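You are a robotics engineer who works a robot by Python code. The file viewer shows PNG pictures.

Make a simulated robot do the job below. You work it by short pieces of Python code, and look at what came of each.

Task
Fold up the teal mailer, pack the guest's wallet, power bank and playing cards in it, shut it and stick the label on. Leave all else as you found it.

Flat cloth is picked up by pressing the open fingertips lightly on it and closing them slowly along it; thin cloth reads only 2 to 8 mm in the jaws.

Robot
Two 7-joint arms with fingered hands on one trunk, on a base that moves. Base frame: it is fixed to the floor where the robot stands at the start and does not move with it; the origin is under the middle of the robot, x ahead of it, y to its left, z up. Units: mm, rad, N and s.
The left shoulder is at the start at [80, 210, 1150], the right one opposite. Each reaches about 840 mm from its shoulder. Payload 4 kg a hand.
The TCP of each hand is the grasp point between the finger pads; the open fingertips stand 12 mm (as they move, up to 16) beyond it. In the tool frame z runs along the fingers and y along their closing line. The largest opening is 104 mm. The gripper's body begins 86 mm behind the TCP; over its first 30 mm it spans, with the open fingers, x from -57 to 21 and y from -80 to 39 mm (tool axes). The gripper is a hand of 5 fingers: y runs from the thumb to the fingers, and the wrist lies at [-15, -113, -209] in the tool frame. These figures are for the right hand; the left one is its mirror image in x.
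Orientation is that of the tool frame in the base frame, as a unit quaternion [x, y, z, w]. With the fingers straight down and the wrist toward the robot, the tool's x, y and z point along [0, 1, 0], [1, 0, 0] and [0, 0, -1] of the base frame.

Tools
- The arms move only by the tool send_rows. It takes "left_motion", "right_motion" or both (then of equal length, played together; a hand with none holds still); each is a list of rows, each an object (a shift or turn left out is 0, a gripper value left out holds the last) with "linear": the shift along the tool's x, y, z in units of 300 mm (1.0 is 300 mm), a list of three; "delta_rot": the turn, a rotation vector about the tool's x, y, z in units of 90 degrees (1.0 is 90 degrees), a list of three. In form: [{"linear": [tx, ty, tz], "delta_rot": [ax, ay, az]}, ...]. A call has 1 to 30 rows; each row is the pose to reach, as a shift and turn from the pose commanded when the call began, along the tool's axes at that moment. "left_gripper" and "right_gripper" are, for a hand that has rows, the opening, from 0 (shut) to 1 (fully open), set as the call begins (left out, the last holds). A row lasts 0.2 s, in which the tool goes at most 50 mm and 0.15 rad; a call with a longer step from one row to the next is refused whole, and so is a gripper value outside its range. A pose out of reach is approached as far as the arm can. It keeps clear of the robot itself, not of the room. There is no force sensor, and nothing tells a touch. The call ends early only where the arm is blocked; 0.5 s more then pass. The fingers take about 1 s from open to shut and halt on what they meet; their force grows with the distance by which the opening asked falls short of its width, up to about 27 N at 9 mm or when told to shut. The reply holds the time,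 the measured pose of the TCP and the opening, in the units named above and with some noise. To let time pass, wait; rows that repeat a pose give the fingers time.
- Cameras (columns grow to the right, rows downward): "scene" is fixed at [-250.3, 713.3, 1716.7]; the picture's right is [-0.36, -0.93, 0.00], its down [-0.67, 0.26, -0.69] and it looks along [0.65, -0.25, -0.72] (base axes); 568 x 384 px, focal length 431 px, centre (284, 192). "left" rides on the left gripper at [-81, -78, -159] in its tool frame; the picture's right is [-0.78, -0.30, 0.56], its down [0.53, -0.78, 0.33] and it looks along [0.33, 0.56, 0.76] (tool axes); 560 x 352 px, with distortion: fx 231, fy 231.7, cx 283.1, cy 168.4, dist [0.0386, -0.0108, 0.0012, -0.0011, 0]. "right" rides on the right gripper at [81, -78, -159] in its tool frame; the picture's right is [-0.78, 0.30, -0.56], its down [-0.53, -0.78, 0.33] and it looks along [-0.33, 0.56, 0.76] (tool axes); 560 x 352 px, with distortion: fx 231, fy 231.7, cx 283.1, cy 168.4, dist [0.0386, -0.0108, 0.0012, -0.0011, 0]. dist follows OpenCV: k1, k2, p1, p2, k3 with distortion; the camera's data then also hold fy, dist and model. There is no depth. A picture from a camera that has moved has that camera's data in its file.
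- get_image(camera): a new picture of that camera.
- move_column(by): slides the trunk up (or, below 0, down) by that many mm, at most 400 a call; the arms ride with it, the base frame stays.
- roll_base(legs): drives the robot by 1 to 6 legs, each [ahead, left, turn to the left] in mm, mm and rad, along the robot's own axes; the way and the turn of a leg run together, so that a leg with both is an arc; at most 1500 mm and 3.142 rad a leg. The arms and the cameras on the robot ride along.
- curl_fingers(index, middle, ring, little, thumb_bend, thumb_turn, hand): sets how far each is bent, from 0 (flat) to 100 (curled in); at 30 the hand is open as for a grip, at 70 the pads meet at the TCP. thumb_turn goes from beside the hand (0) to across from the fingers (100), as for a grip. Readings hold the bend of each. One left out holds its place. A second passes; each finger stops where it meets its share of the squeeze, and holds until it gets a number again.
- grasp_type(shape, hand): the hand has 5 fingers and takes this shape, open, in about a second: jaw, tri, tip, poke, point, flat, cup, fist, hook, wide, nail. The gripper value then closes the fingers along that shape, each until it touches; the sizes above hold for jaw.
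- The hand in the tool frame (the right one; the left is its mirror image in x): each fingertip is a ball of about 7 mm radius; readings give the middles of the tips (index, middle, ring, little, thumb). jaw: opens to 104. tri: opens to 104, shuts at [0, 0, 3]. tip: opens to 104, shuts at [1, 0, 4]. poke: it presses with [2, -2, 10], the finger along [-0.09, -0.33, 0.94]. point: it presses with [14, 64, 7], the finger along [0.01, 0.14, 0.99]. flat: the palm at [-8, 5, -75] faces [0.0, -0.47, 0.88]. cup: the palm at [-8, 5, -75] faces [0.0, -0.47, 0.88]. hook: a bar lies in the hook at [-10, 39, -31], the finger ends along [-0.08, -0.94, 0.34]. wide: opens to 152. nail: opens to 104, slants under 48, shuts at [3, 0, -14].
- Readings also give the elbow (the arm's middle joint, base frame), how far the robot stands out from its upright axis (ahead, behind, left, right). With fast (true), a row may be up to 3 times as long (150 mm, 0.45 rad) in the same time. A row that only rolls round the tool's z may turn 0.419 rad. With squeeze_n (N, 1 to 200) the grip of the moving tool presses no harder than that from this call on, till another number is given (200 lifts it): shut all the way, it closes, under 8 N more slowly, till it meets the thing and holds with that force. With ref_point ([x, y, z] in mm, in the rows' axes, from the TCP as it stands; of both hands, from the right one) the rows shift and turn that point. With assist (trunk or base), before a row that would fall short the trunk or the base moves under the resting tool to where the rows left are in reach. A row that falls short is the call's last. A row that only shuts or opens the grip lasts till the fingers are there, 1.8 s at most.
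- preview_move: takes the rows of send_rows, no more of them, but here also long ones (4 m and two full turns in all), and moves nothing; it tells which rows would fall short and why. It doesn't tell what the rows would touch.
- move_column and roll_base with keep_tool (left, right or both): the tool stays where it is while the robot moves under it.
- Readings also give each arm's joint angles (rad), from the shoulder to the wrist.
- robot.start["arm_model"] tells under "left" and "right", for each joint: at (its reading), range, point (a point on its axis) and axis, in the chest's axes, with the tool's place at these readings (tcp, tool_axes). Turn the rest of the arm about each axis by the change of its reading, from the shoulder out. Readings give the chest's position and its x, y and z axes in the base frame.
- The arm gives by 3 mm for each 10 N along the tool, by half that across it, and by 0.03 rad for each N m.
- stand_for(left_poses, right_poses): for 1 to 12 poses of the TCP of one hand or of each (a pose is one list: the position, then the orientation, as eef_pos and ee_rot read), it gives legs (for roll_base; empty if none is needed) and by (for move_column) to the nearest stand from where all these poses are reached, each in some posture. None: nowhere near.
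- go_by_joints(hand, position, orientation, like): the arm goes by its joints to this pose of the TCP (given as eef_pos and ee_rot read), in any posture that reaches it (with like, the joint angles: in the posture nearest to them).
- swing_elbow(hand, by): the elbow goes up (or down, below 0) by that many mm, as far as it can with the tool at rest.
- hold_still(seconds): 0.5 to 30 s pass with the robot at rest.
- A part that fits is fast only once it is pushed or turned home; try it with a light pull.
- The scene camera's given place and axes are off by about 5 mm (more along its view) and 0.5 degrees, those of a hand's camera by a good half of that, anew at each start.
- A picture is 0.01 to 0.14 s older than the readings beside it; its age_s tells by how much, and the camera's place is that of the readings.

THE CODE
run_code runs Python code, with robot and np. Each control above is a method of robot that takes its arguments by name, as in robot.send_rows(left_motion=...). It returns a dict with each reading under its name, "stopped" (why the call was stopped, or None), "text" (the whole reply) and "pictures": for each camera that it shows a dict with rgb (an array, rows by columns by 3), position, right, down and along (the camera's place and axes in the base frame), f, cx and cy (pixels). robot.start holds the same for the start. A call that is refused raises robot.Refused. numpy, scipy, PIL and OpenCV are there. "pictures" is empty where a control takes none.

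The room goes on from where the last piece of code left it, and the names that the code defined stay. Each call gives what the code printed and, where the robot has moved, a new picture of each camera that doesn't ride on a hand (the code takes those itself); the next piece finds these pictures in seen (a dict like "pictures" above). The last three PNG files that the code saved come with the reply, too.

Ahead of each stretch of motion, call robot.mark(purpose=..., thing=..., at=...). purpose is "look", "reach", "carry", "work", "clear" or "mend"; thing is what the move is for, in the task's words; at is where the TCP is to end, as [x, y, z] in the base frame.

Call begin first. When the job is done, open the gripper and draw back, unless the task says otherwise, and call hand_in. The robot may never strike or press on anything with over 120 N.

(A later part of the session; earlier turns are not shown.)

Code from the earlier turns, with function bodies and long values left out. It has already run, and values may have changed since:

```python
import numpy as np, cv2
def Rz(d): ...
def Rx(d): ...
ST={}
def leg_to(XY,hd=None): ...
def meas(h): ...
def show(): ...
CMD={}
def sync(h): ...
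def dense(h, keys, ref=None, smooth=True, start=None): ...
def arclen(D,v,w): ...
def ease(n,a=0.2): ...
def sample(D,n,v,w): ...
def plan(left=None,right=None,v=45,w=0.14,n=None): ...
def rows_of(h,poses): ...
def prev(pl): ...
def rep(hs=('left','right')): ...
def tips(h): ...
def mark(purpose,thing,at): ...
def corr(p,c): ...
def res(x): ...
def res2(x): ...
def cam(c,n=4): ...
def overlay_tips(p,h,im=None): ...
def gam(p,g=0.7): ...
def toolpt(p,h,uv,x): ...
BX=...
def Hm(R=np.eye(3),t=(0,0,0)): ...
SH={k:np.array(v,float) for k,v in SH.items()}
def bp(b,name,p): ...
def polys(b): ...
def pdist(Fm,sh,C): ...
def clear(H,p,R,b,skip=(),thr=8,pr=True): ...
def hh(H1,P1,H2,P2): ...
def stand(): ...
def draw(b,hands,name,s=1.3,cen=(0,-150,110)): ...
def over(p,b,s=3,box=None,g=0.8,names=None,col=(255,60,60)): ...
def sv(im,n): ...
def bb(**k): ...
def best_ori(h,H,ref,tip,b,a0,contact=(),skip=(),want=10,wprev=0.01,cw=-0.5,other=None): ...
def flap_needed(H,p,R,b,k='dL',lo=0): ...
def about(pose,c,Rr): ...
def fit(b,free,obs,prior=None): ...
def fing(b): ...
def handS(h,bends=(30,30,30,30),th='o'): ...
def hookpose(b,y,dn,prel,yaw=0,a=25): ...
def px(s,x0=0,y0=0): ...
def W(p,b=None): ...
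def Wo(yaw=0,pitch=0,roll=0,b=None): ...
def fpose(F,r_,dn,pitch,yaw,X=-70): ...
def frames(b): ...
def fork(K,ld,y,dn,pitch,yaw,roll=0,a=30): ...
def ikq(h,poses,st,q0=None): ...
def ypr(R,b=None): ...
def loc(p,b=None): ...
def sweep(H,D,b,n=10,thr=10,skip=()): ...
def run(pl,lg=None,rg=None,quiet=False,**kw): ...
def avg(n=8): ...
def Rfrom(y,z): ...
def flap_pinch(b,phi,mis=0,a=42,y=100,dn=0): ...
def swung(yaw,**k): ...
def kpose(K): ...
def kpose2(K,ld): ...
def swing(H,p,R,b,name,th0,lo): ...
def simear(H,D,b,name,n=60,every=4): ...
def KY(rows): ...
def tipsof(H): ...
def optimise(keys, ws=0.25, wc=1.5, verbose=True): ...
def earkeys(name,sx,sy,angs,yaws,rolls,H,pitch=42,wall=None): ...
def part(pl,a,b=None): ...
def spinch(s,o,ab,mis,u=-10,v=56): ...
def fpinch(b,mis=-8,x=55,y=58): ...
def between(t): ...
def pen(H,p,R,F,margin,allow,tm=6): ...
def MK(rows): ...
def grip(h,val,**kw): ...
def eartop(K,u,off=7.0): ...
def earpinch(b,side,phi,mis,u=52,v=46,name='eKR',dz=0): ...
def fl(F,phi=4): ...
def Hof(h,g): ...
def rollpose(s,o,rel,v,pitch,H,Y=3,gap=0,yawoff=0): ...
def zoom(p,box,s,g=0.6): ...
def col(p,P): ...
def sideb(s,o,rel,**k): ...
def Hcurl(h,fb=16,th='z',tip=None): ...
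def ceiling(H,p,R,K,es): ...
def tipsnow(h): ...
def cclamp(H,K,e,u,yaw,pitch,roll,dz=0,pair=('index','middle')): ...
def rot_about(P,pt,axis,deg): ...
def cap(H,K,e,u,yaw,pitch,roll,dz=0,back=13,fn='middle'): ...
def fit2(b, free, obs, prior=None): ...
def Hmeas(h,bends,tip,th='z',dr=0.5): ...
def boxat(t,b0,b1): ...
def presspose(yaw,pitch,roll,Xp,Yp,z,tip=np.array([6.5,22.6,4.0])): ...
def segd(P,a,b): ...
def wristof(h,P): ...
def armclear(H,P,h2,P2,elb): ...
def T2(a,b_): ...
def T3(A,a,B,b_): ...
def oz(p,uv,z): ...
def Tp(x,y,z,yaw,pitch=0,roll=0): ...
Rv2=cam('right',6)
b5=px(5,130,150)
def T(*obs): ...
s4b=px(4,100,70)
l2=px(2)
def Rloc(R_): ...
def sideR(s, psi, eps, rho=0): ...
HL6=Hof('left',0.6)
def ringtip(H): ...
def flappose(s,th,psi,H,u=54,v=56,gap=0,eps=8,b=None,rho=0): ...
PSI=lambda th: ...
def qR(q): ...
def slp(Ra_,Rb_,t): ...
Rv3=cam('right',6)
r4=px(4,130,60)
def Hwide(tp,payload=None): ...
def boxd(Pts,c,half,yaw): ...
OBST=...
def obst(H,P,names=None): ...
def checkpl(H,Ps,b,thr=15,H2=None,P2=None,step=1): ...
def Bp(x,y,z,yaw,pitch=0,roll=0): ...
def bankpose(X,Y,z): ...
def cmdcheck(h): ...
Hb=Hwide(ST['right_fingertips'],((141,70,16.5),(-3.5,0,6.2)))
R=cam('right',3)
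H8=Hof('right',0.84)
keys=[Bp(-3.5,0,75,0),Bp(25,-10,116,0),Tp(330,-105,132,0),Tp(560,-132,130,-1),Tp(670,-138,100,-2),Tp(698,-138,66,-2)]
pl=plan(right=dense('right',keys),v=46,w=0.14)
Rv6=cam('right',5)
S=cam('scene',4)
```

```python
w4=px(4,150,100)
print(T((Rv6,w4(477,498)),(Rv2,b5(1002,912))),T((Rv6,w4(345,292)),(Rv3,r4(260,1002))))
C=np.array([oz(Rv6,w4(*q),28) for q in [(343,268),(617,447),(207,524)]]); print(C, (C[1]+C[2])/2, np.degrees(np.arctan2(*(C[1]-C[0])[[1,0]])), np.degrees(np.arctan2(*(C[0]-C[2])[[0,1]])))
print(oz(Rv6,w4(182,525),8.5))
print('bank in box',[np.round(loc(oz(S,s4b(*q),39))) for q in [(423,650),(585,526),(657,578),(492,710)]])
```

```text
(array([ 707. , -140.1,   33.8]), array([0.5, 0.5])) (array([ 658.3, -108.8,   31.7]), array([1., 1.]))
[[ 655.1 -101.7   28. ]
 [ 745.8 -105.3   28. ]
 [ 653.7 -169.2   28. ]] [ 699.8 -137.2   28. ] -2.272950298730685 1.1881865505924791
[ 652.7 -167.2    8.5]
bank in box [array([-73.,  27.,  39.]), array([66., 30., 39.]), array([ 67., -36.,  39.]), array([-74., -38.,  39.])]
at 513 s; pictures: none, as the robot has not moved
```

```python
Hc=Hof('right',0.6)
for yaw,xx in ((0,-5),(0,10),(12,5),(-12,5)):
    PR=Bp(xx,-2,52,yaw)
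    print(yaw,xx,[ (th,hh(HL6,flappose(-1,th,PSI(th),HL6),Hc,PR)) for th in (90,120,140,160)])
HL3=Hof('left',0.35)
PSI2=lambda th: np.interp(th,[0,40,90,160],[0,5,12,20])
PR=Bp(5,-2,52,0)
for H_,nm in ((HL6,'.6'),(HL3,'.35')):
    for th in (0,30,60,90,120,140,160):
        P=flappose(-1,th,PSI2(th),H_); print(nm,th,hh(H_,P,Hc,PR),clear(H_,P[0],P[1],bb(dL=th),thr=9))
```

```text
0 -5 [(90, (26, np.str_('thumb2'), np.str_('camera'))), (120, (0, np.str_('thumb3'), np.str_('palm'))), (140, (-10, np.str_('thumb3'), np.str_('palm'))), (160, (-11, np.str_('thumb2'), np.str_('palm')))]
0 10 [(90, (32, np.str_('thumb2'), np.str_('camera'))), (120, (15, np.str_('thumb3'), np.str_('palm'))), (140, (-1, np.str_('thumb3'), np.str_('palm'))), (160, (-3, np.str_('thumb2'), np.str_('palm')))]
12 5 [(90, (49, np.str_('thumb2'), np.str_('camera'))), (120, (14, np.str_('thumb3'), np.str_('palm'))), (140, (-2, np.str_('thumb3'), np.str_('palm'))), (160, (-4, np.str_('thumb2'), np.str_('palm')))]
-12 5 [(90, (17, np.str_('thumb2'), np.str_('camera'))), (120, (4, np.str_('thumb3'), np.str_('palm'))), (140, (-7, np.str_('thumb3'), np.str_('palm'))), (160, (-19, np.str_('camera'), np.str_('wrist')))]
.6 0 (110, np.str_('thumb3'), np.str_('camera')) dL:-4(index2)
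.6 30 (85, np.str_('thumb3'), np.str_('camera')) dL:-8(index3)
.6 60 (58, np.str_('thumb3'), np.str_('camera')) dL:-8(index3)
.6 90 (39, np.str_('thumb3'), np.str_('camera')) dL:-8(index3)
.6 120 (32, np.str_('thumb2'), np.str_('camera')) dL:-7(index3)
.6 140 (17, np.str_('thumb3'), np.str_('palm')) dL:-5(index3)
.6 160 (5, np.str_('thumb3'), np.str_('palm')) dL:-3(middle3)
.35 0 (131, np.str_('thumb3'), np.str_('camera')) dL:-4(index3)
.35 30 (105, np.str_('thumb3'), np.str_('camera')) dL:-8(index3)
.35 60 (78, np.str_('thumb3'), np.str_('camera')) dL:-8(index3)
.35 90 (54, np.str_('thumb2'), np.str_('camera')) dL:-8(index3)
.35 120 (44, np.str_('thumb3'), np.str_('palm')) dL:-7(index3)
.35 140 (28, np.str_('thumb3'), np.str_('palm')) dL:-5(index3)
.35 160 (20, np.str_('thumb3'), np.str_('palm')) dL:-3(middle3)
at 513 s; pictures: none, as the robot has not moved
```

```python
Pg=Tp(695,-136,22.5,-1.8)
mark('reach','playing cards',Pg[0])
run(plan(right=dense('right',[Pg]),n=3))
print(tips('right')[[0,4]])
run({'right':[Pg]*5},rg=0.0,squeeze_n=15)
print(ST['right_fingertips'])
Rg=cam('right',3)
sv(zoom(Rg,(150,100,430,352),3,0.8),'r1.png')
Hc=Hwide(ST['right_fingertips'],((90,66,21),(-3,0,4)))
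OBST.pop('cards')
keys=[Tp(690,-138,70,-1.8),Tp(650,-136,118,-1.5),Tp(560,-130,134,-1),Tp(330,-100,136,0),Bp(45,-8,122,0),Bp(6,-2,92,0),Bp(4,-2,54,0)]
pl=plan(right=dense('right',keys),v=44,w=0.14)
checkpl(Hc,pl['right'],BX,thr=20); prev(pl)
```

```text
right at [ 695.7 -134.3   24.9] err [0.7 1.7 2.4] rot err deg [-0.5  0.2  0.2] w 88.0 elb [ 496.4 -416.2  105.4] q [0.58, 0.63, 0.29, 1.35, 0.29, -1.51, -0.78]
[[ 690.6  -83.1   20.4]
 [ 693.4 -185.7   22.2]]
right at [ 695.8 -134.5   24.9] err [0.8 1.5 2.4] rot err deg [-0.4  0.2  0.2] w 60.6 elb [ 496.4 -416.2  105.4] q [0.58, 0.63, 0.29, 1.35, 0.29, -1.51, -0.78]
[[5.7, 35.7, 3.8], [-10.7, 34.5, 3.2], [-28.1, 34.7, 0.4], [-41.3, 41.3, -12.3], [0.9, -40.5, 3.8]]
0 [ 694. -137.   45.] [-2.  0.  0.]   
1 [ 689. -138.   74.] [-2.  0.  0.]   
2 [ 669. -137.  104.] [-2.  0.  0.]   
3 [ 632. -135.  124.] [-1.  0.  0.]   
4 [ 589. -132.  132.] [-1.  0.  0.]   
5 [ 546. -129.  134.] [-1.  0.  0.]   
6 [ 502. -124.  135.] [-1.  0.  0.]   
7 [ 459. -118.  135.] [-1.  0.  0.]   
8 [ 416. -112.  136.] [-0.  0.  0.]   
9 [ 373. -106.  136.] [-0.  0.  0.]   
10 [ 330. -100.  136.] [0. 0. 0.]   
11 [287. -94. 135.] [0. 0. 0.]   
12 [243. -89. 132.] [1. 0. 0.]   
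13 [201. -83. 127.] [1. 0. 0.]   
14 [159. -77. 118.] [1. 0. 0.]   
15 [133. -74.  97.] [1. 0. 0.]   
16 [130. -74.  71.] [1. 0. 0.]   
17 [130. -74.  54.] [1. 0. 0.]   
preview 18 rows: every row is in reach
right fingertips at the last pose, as now bent (base frame): [[473.0, 591.0, 894.0], [480.0, 576.0, 894.0], [488.0, 560.0, 898.0], [499.0, 550.0, 910.0], [407.0, 554.0, 895.0]]
at 517 s; pictures: scene, r1.png
```

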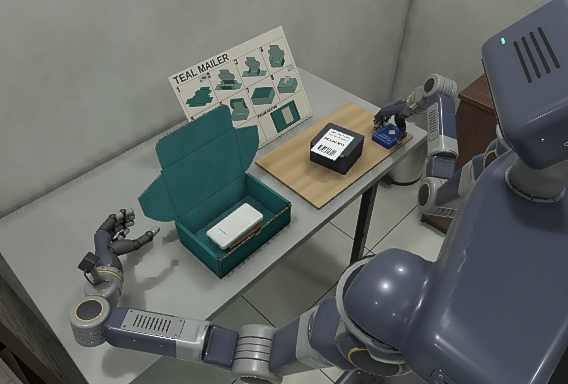

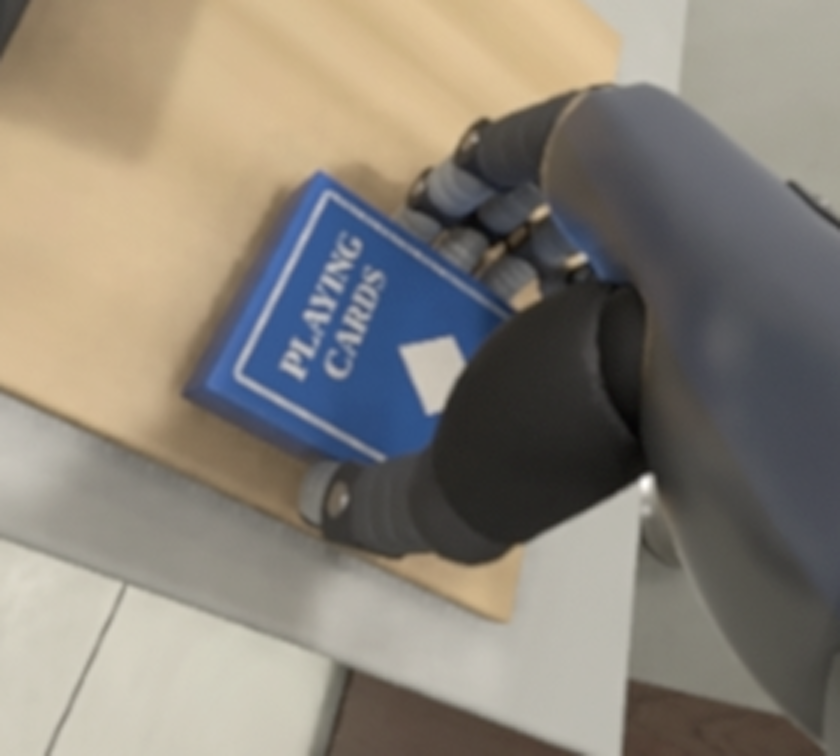

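```python
keys=[Tp(690,-138,70,-1.8),Tp(650,-136,118,-1.5),Tp(560,-130,134,-1),Tp(330,-100,136,0),Bp(45,-7,122,0),Bp(6,0,92,0),Bp(4,0,53.5,0)]
pl=plan(right=dense('right',keys),v=42,w=0.14)
mark('carry','playing cards',keys[-1][0])
run(pl)
print(ST['right_fingertips'])
R=cam('right',3); S=cam('scene',4); L=cam('left',4)
sv(over(R,BX,2),'r2.png'); sv(over(S,BX,4,(100,70,400,354)),'s4.png'); sv(over(L,BX,2),'l2.png')
```

```text
right at [128.3 -75.6  56.5] err [-1.6 -3.8  3. ] rot err deg [0.  0.  0.1] w 60.1 elb [ 323.1 -386.   124. ] q [-0.5, 0.75, -0.2, 1.26, -0.25, -1.48, 0.62]
[[5.4, 33.9, 4.3], [-10.6, 34.3, 3.8], [-26.9, 33.9, 0.7], [-41.3, 41.3, -12.3], [-0.2, -40.8, 2.4]]
at 521 s; pictures: scene, r2.png, s4.png, l2.png
```

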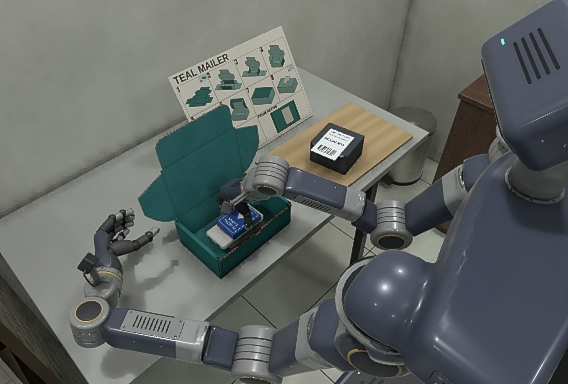

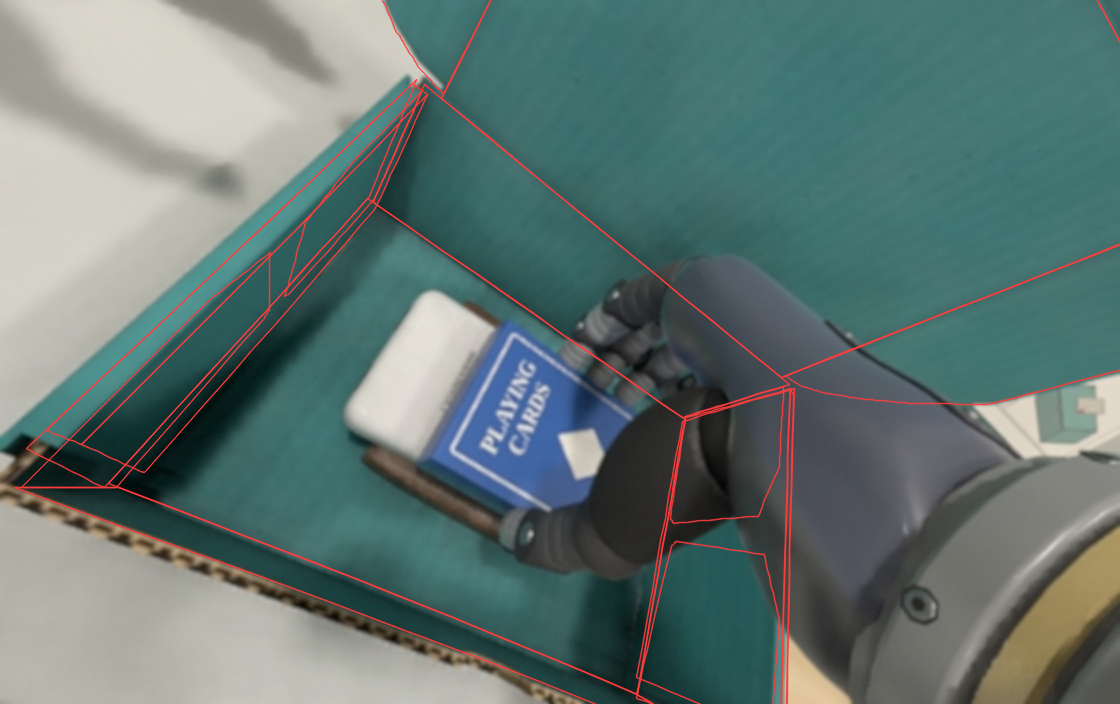

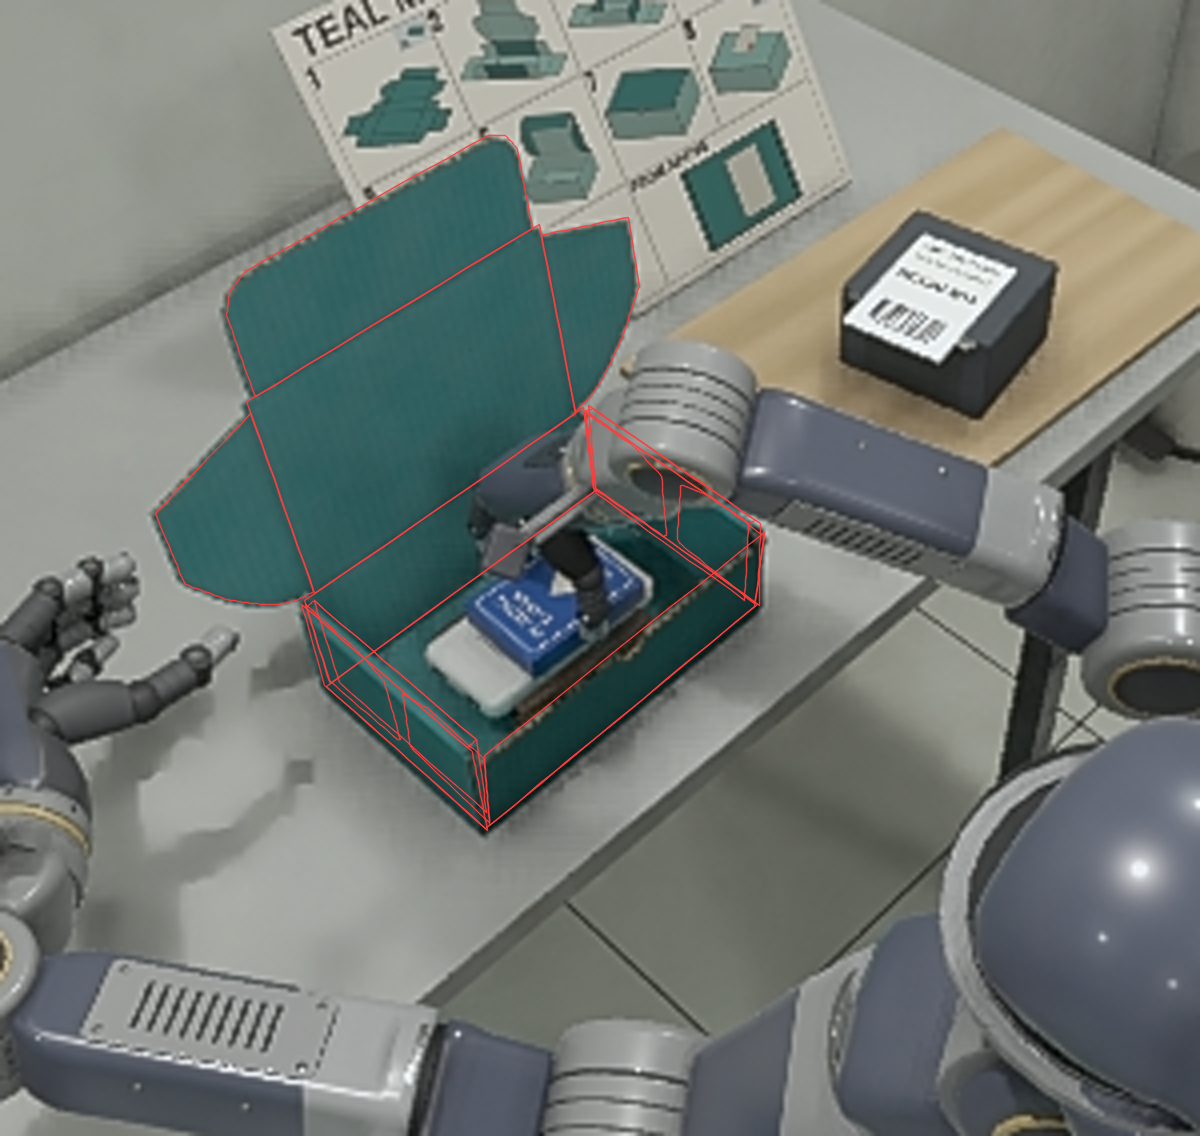

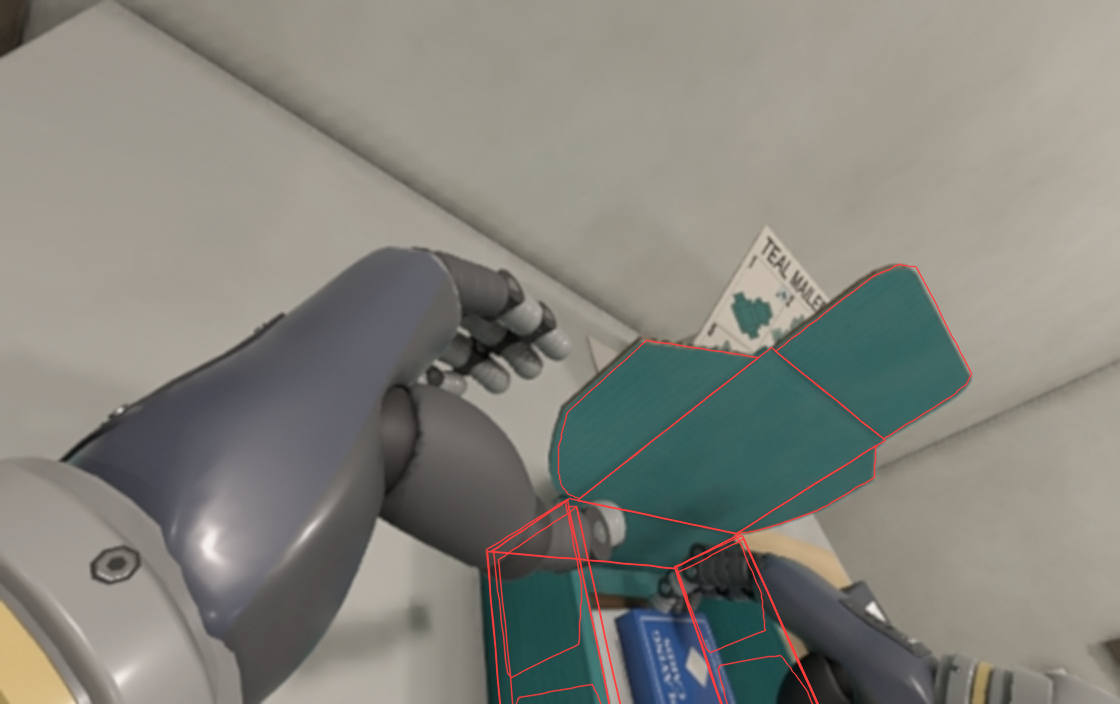

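```python
def lidR(b): 
    return Rx(-(90-b['K']-b['lid']))
print(np.round(lidR(BX)@[0,0,1],2), np.round(loc(bp(BX,'lid',[0,149,0]))-loc(bp(BX,'lid',[0,0,0])))/149)
def flappose2(s,th,psi,H,u=55,v=56,gap=0,eps=0,b=None,rho=0):
    b=dict(b or BX); nm='dL' if s<0 else 'dR'; b[nm]=th
    Rm=Rz(BX['yaw'])@lidR(b)@Rz(-BX['yaw'])@sideR(s,psi,eps,rho)
    F_=frames(b)[nm]; c=bp(b,nm,[s*u,v,-7.9]); p=c-Rm@ringtip(H)
    C=p+H[0][:,:3]@Rm.T; q=(C-F_[:3,3])@F_[:3,:3]
    m=np.array([n_[:-1] in('index','middle','ring','little') for n_ in H[1]])&(np.abs(q[:,0])<72)&(np.abs(q[:,0])>5)&(q[:,1]>np.interp(np.abs(q[:,0]),[0,12,24,38,52,70],[2,4,10,22,37,63]))
    if m.any():
        pen=(q[m,2]+H[0][m,3]+0.9).max(); p=p-F_[:3,2]*(pen+gap)
    else: p=p-F_[:3,2]*gap
    return (p,Rm)
PSI3=lambda th: np.interp(th,[0,40,90,170],[0,6,16,30])
PR=(CMD['right'][0],CMD['right'][1])
for th in (0,20,40,60,90,120,140,160,175):
    P=flappose2(-1,th,PSI3(th),HL3,u=np.interp(th,[0,90,170],[57,55,50])); b=bb(dL=th); F_=frames(b)['dL']
    t=tipsof(HL3); q=[np.round((P[0]+P[1]@t[k][:3]-F_[:3,3])@F_[:3,:3]).tolist() for k in ('index','middle','ring')]
    print(th,np.round(loc(P[0])),q,hh(HL3,P,Hc,PR),clear(HL3,P[0],P[1],b,thr=12))
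```

```text
[0.  0.1 1. ] [-0.   0.1  1. ]
0 [-164.   72.  165.] [[-53.0, 89.0, -8.0], [-53.0, 72.0, -8.0], [-57.0, 56.0, -8.0]] (133, np.str_('thumb3'), np.str_('camera')) dL:-0(ring3)
20 [-163.   53.  167.] [[-53.0, 89.0, -8.0], [-53.0, 72.0, -8.0], [-57.0, 56.0, -10.0]] (116, np.str_('thumb3'), np.str_('camera')) dL:-0(index3)
40 [-155.   36.  169.] [[-53.0, 89.0, -8.0], [-53.0, 72.0, -8.0], [-56.0, 56.0, -11.0]] (98, np.str_('thumb3'), np.str_('camera')) dL:-0(index3)
60 [-141.   22.  171.] [[-53.0, 89.0, -8.0], [-53.0, 72.0, -8.0], [-56.0, 56.0, -11.0]] (79, np.str_('thumb3'), np.str_('camera')) dL:-0(index3)
90 [-113.   10.  172.] [[-54.0, 89.0, -8.0], [-54.0, 72.0, -8.0], [-55.0, 56.0, -12.0]] (53, np.str_('thumb2'), np.str_('camera')) dL:-0(index3)
120 [-82.  13. 172.] [[-54.0, 89.0, -8.0], [-54.0, 72.0, -8.0], [-53.0, 56.0, -12.0]] (44, np.str_('thumb2'), np.str_('camera')) dL:-0(index3)
140 [-65.  24. 171.] [[-54.0, 89.0, -8.0], [-54.0, 72.0, -8.0], [-52.0, 56.0, -12.0]] (31, np.str_('thumb3'), np.str_('palm')) dL:-0(middle3)
160 [-52.  39. 169.] [[-53.0, 89.0, -8.0], [-53.0, 72.0, -8.0], [-51.0, 56.0, -11.0]] (23, np.str_('thumb3'), np.str_('palm')) dL:-0(index3)
175 [-46.  52. 167.] [[-53.0, 89.0, -8.0], [-53.0, 72.0, -8.0], [-50.0, 56.0, -11.0]] (23, np.str_('flange'), np.str_('camera')) lid:5(middle3) dL:-0(middle3)
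at 521 s; pictures: none, as the robot has not moved
```

```python
def FL(th,s=-1,H=None,gap=0,u=None,eps=0,b=None):
    return flappose2(s,th,PSI3(th),H or HL3,u=u or np.interp(th,[0,90,170],[57,55,50]),rho=np.interp(th,[0,40,90],[-4,-4,0]),gap=gap,eps=eps,b=b)
keys=[FL(0,u=86,gap=12),FL(0,u=60,gap=7),FL(4)]+[FL(t) for t in range(15,76,10)]
DL=dense('left',keys)
pl=plan(left=DL,v=17,w=0.1); n=len(pl['left']); print(n)
for P in pl['left'][:6]: print(np.round(loc(P[0])),clear(HL3,P[0],P[1],BX,thr=12),clear(HL6,P[0],P[1],BX,thr=12))
pa=(CMD['right'][0]+[0,0,-4],CMD['right'][1])
pl['right']=[pa]*n
prev(pl)
```

```text
11
[-200.   71.  162.]  
[-198.   80.  164.]  
[-195.   85.  165.]  
[-185.   84.  165.] dL:12(middle3) 
[-169.   82.  165.] dL:8(ring3) 
[-164.   67.  167.] dL:-7(ring3) dL:6(ring3)
preview 11 rows: every row is in reach
left fingertips at the last pose, as now bent (base frame): [[438.0, 719.0, 1015.0], [436.0, 718.0, 998.0], [432.0, 720.0, 982.0], [424.0, 730.0, 968.0], [377.0, 672.0, 1019.0]]
right fingertips at the last pose, as now bent (base frame): [[474.0, 591.0, 889.0], [481.0, 576.0, 889.0], [488.0, 562.0, 892.0], [501.0, 551.0, 905.0], [409.0, 554.0, 891.0]]
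at 521 s; pictures: scene
```

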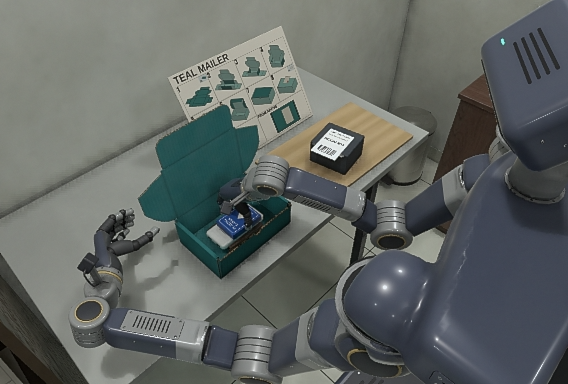

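```python
mark('work','mailer left dust flap',keys[-1][0])
run(pl,lg=0.35)
print(ST['left_fingertips'])
R=cam('right',3); S=cam('scene',4); L=cam('left',4)
b=bb(dL=75)
sv(over(R,b,2),'r2.png'); sv(over(S,b,4,(100,70,400,354)),'s4.png'); sv(over(L,b,2),'l2.png')
```

```text
left at [ -5.3 -59.2 173.2] err [-3.3  0.6  1.1] rot err deg [0.2 0.1 0.4] w 37.1 elb [ -31.4 -466.8   73.7] q [0.28, 0.39, 0.25, 1.49, 1.26, -1.26, 0.43]
right at [127.1 -72.5  54.6] err [-2.7 -0.8  5.1] rot err deg [0.2 0.1 0. ] w 59.6 elb [ 323.1 -386.   124. ] q [-0.5, 0.75, -0.2, 1.26, -0.25, -1.47, 0.62]
[[-6.2, 24.5, 4.2], [11.1, 26.8, 4.2], [27.1, 24.7, 0.3], [42.6, 27.6, -12.2], [-0.6, -25.7, 2.9]]
at 523 s; pictures: scene, r2.png, s4.png, l2.png
```

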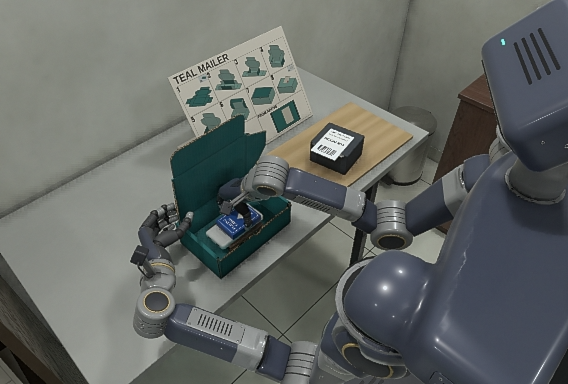

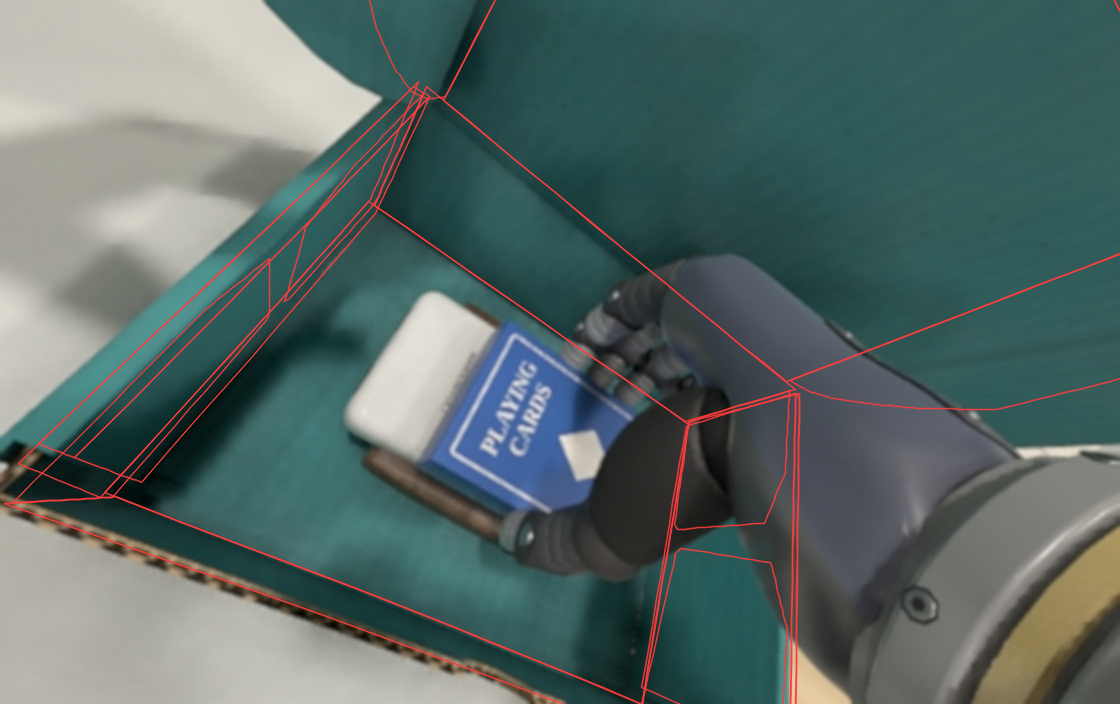

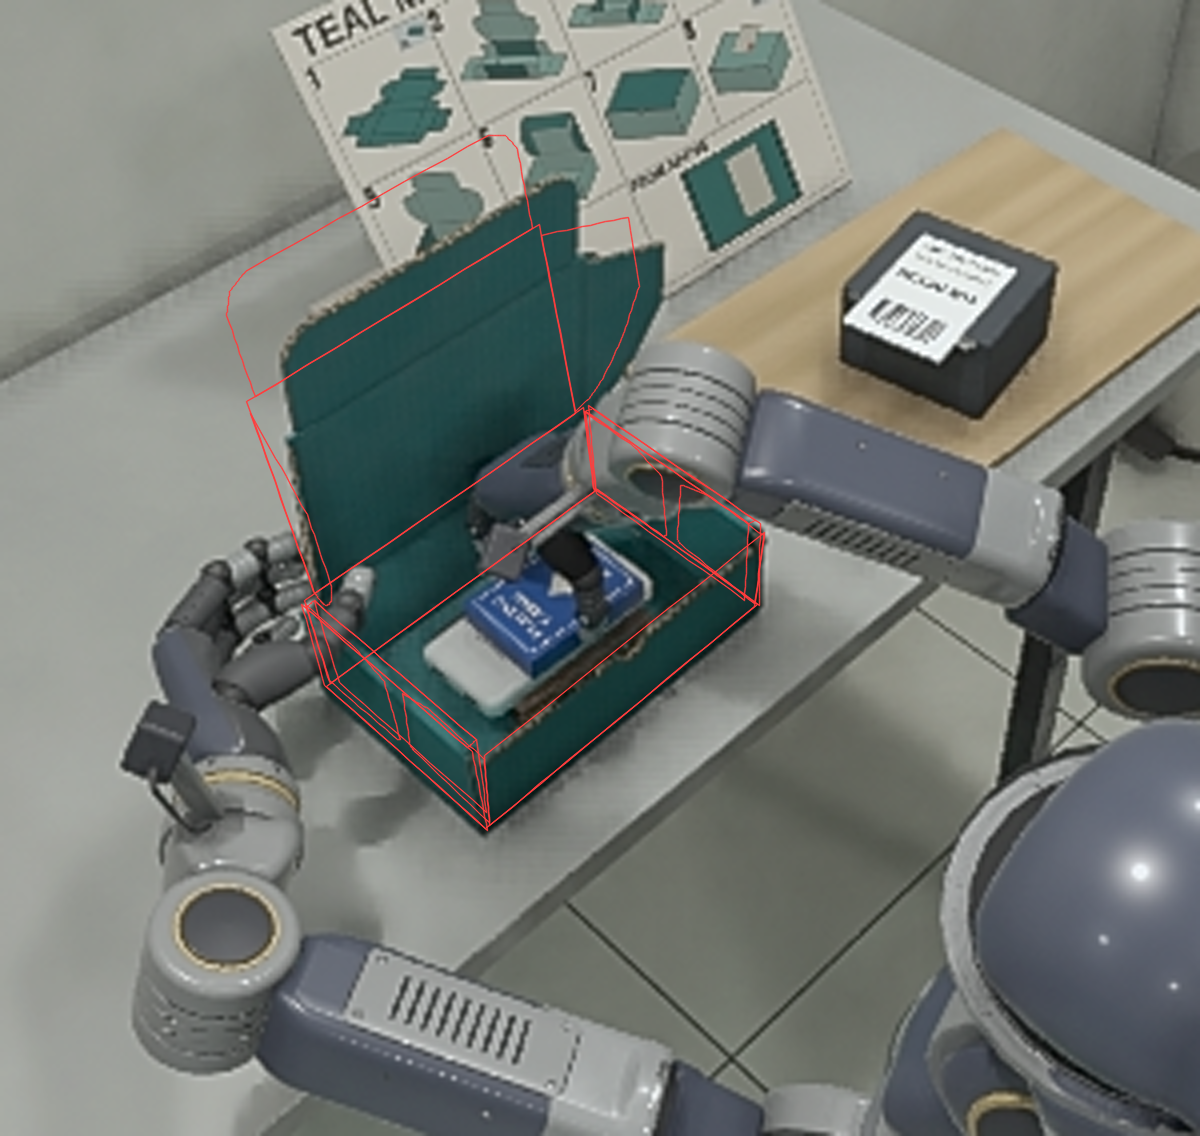

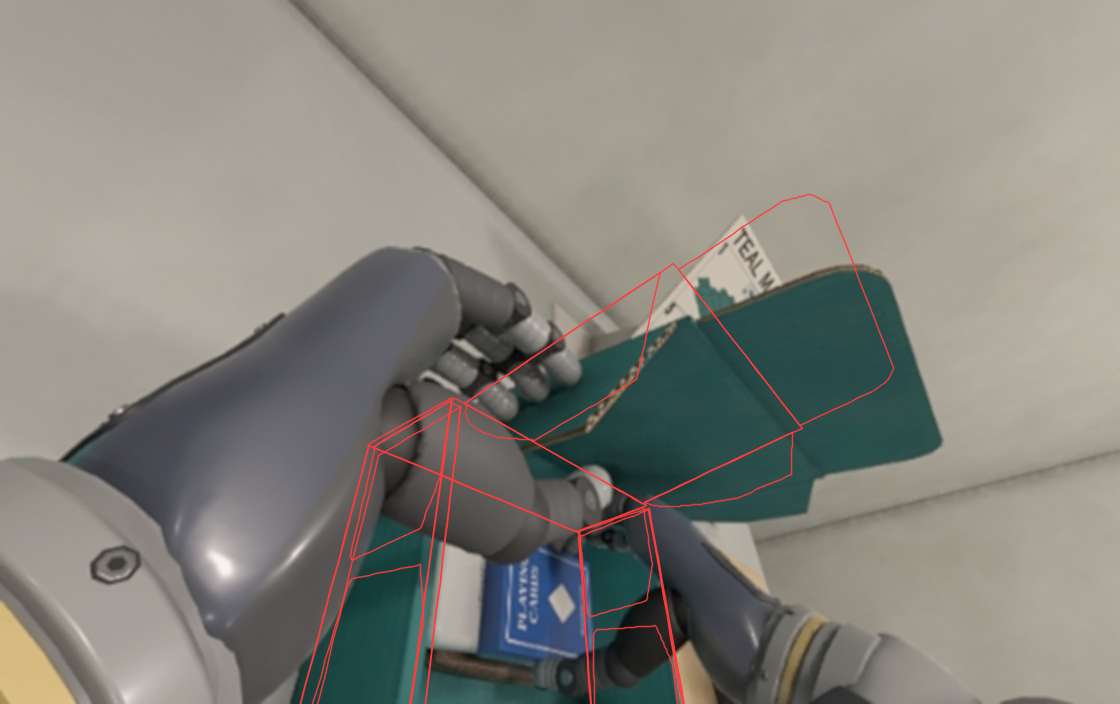

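```python
import inspect
S=cam('scene'); L=cam('left'); Rr=cam('right')
print({k:SH[k] for k in ('lid','dL','dR','tuck')})
b=bb(lid=14,dL=65)
sv(over(S,b,4,(100,70,400,354)),'a.png'); sv(over(L,b,2),'b.png'); sv(over(Rr,b,2),'c.png')
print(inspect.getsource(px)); print(s4b, l2)
```

```text
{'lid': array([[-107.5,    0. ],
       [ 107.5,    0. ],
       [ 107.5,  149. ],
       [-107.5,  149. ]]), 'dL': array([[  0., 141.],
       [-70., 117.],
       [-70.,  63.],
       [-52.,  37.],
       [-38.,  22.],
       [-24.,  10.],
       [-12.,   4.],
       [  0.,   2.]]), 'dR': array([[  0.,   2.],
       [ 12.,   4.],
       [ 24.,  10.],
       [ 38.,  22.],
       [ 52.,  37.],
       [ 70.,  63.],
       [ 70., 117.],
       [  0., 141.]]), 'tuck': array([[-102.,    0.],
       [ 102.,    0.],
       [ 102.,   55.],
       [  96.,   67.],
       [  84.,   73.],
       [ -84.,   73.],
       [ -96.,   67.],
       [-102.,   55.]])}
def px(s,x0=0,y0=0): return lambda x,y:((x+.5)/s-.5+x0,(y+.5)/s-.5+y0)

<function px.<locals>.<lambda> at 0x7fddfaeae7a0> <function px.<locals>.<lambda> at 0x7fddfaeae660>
at 523 s; pictures: a.png, b.png, c.png
```

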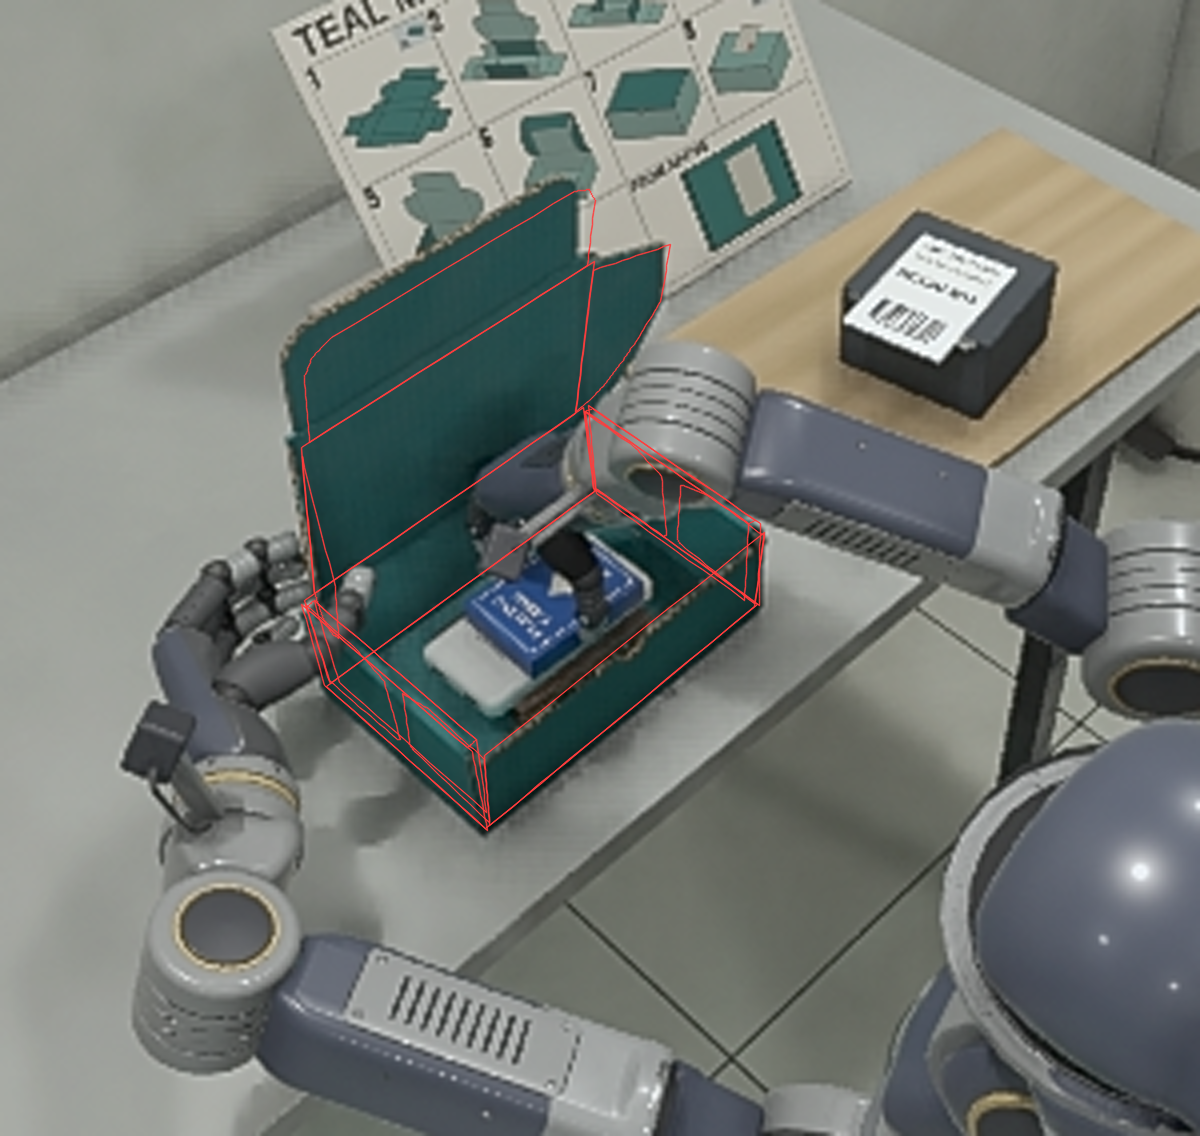

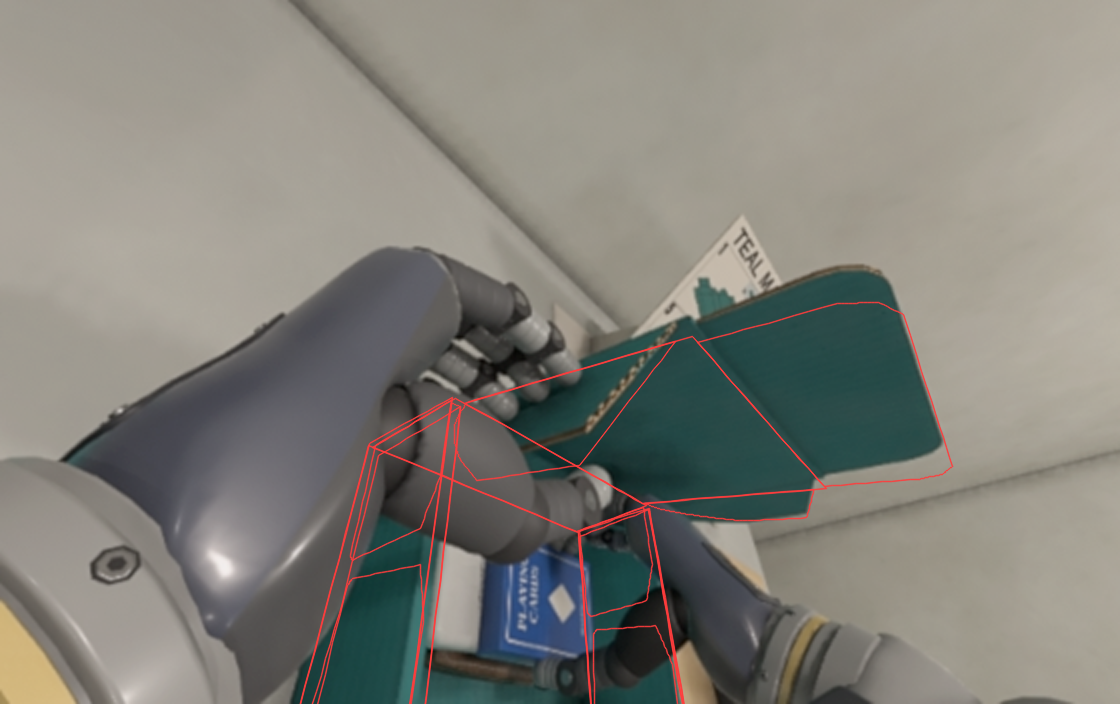

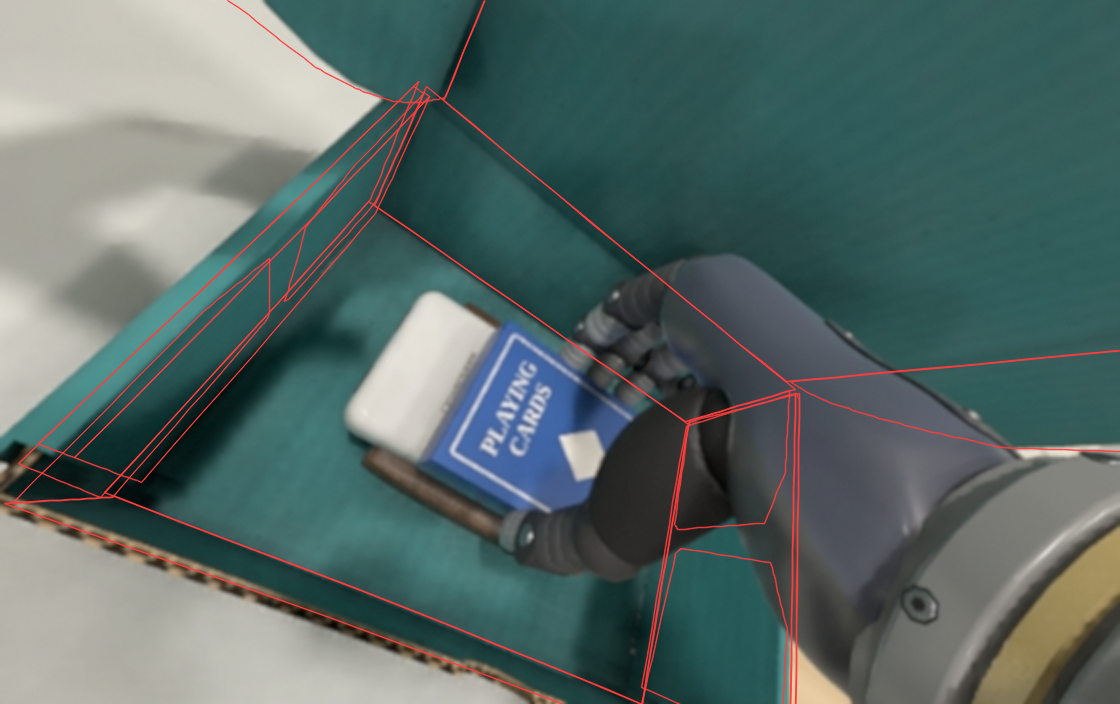

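```python
obs=[(S,'dR',(70,117),s4b(663,243)),(S,'lid',(-107.5,149),s4b(288,437)),(L,'lid',(-107.5,149),l2(688,317)),(L,'lid',(107.5,149),l2(820,473)),(L,'dR',(70,117),l2(808,514)),(L,'dL',(-70,117),l2(588,430)),(S,'lid',(107.5,149),s4b(580,257))]
b=fit(bb(lid=10,dL=65),['lid','K','dL','dR'],obs,prior={'K':3})
b2=fit(bb(lid=10,dL=65),['lid','K','dL','dR','yaw','x','y'],obs,prior={'K':3})
sv(over(S,b,4,(100,70,400,354)),'a.png'); sv(over(L,b,2),'b.png'); sv(over(Rr,b,2),'c.png')
print(T((S,s4b(288,437)),(L,l2(688,317))), bp(b,'lid',[-107.5,149,0]))
print(T((S,s4b(580,257)),(L,l2(820,473))), bp(b,'lid',[107.5,149,0]))
print(T((S,s4b(663,243)),(L,l2(808,514))), bp(b,'dR',[70,117,0]))
```

```text
{'lid': 9.0, 'K': 88.4, 'dL': 61.8, 'dR': 4.9} rms 0.69
{'lid': 7.2, 'K': 87.4, 'dL': 59.2, 'dR': 3.7, 'yaw': 1.6, 'x': 123.6, 'y': -82.8} rms 0.53
(array([ 16.5, -15.4, 227.2]), array([0.1, 0.1])) [ 17.1 -14.6 228.2]
(array([228.7, -12.1, 226.9]), array([0.9, 0.9])) [232.1 -10.1 228.2]
(array([296.9, -12.4, 198.2]), array([0.2, 0.2])) [301.8 -10.5 195.7]
at 523 s; pictures: a.png, b.png, c.png
```

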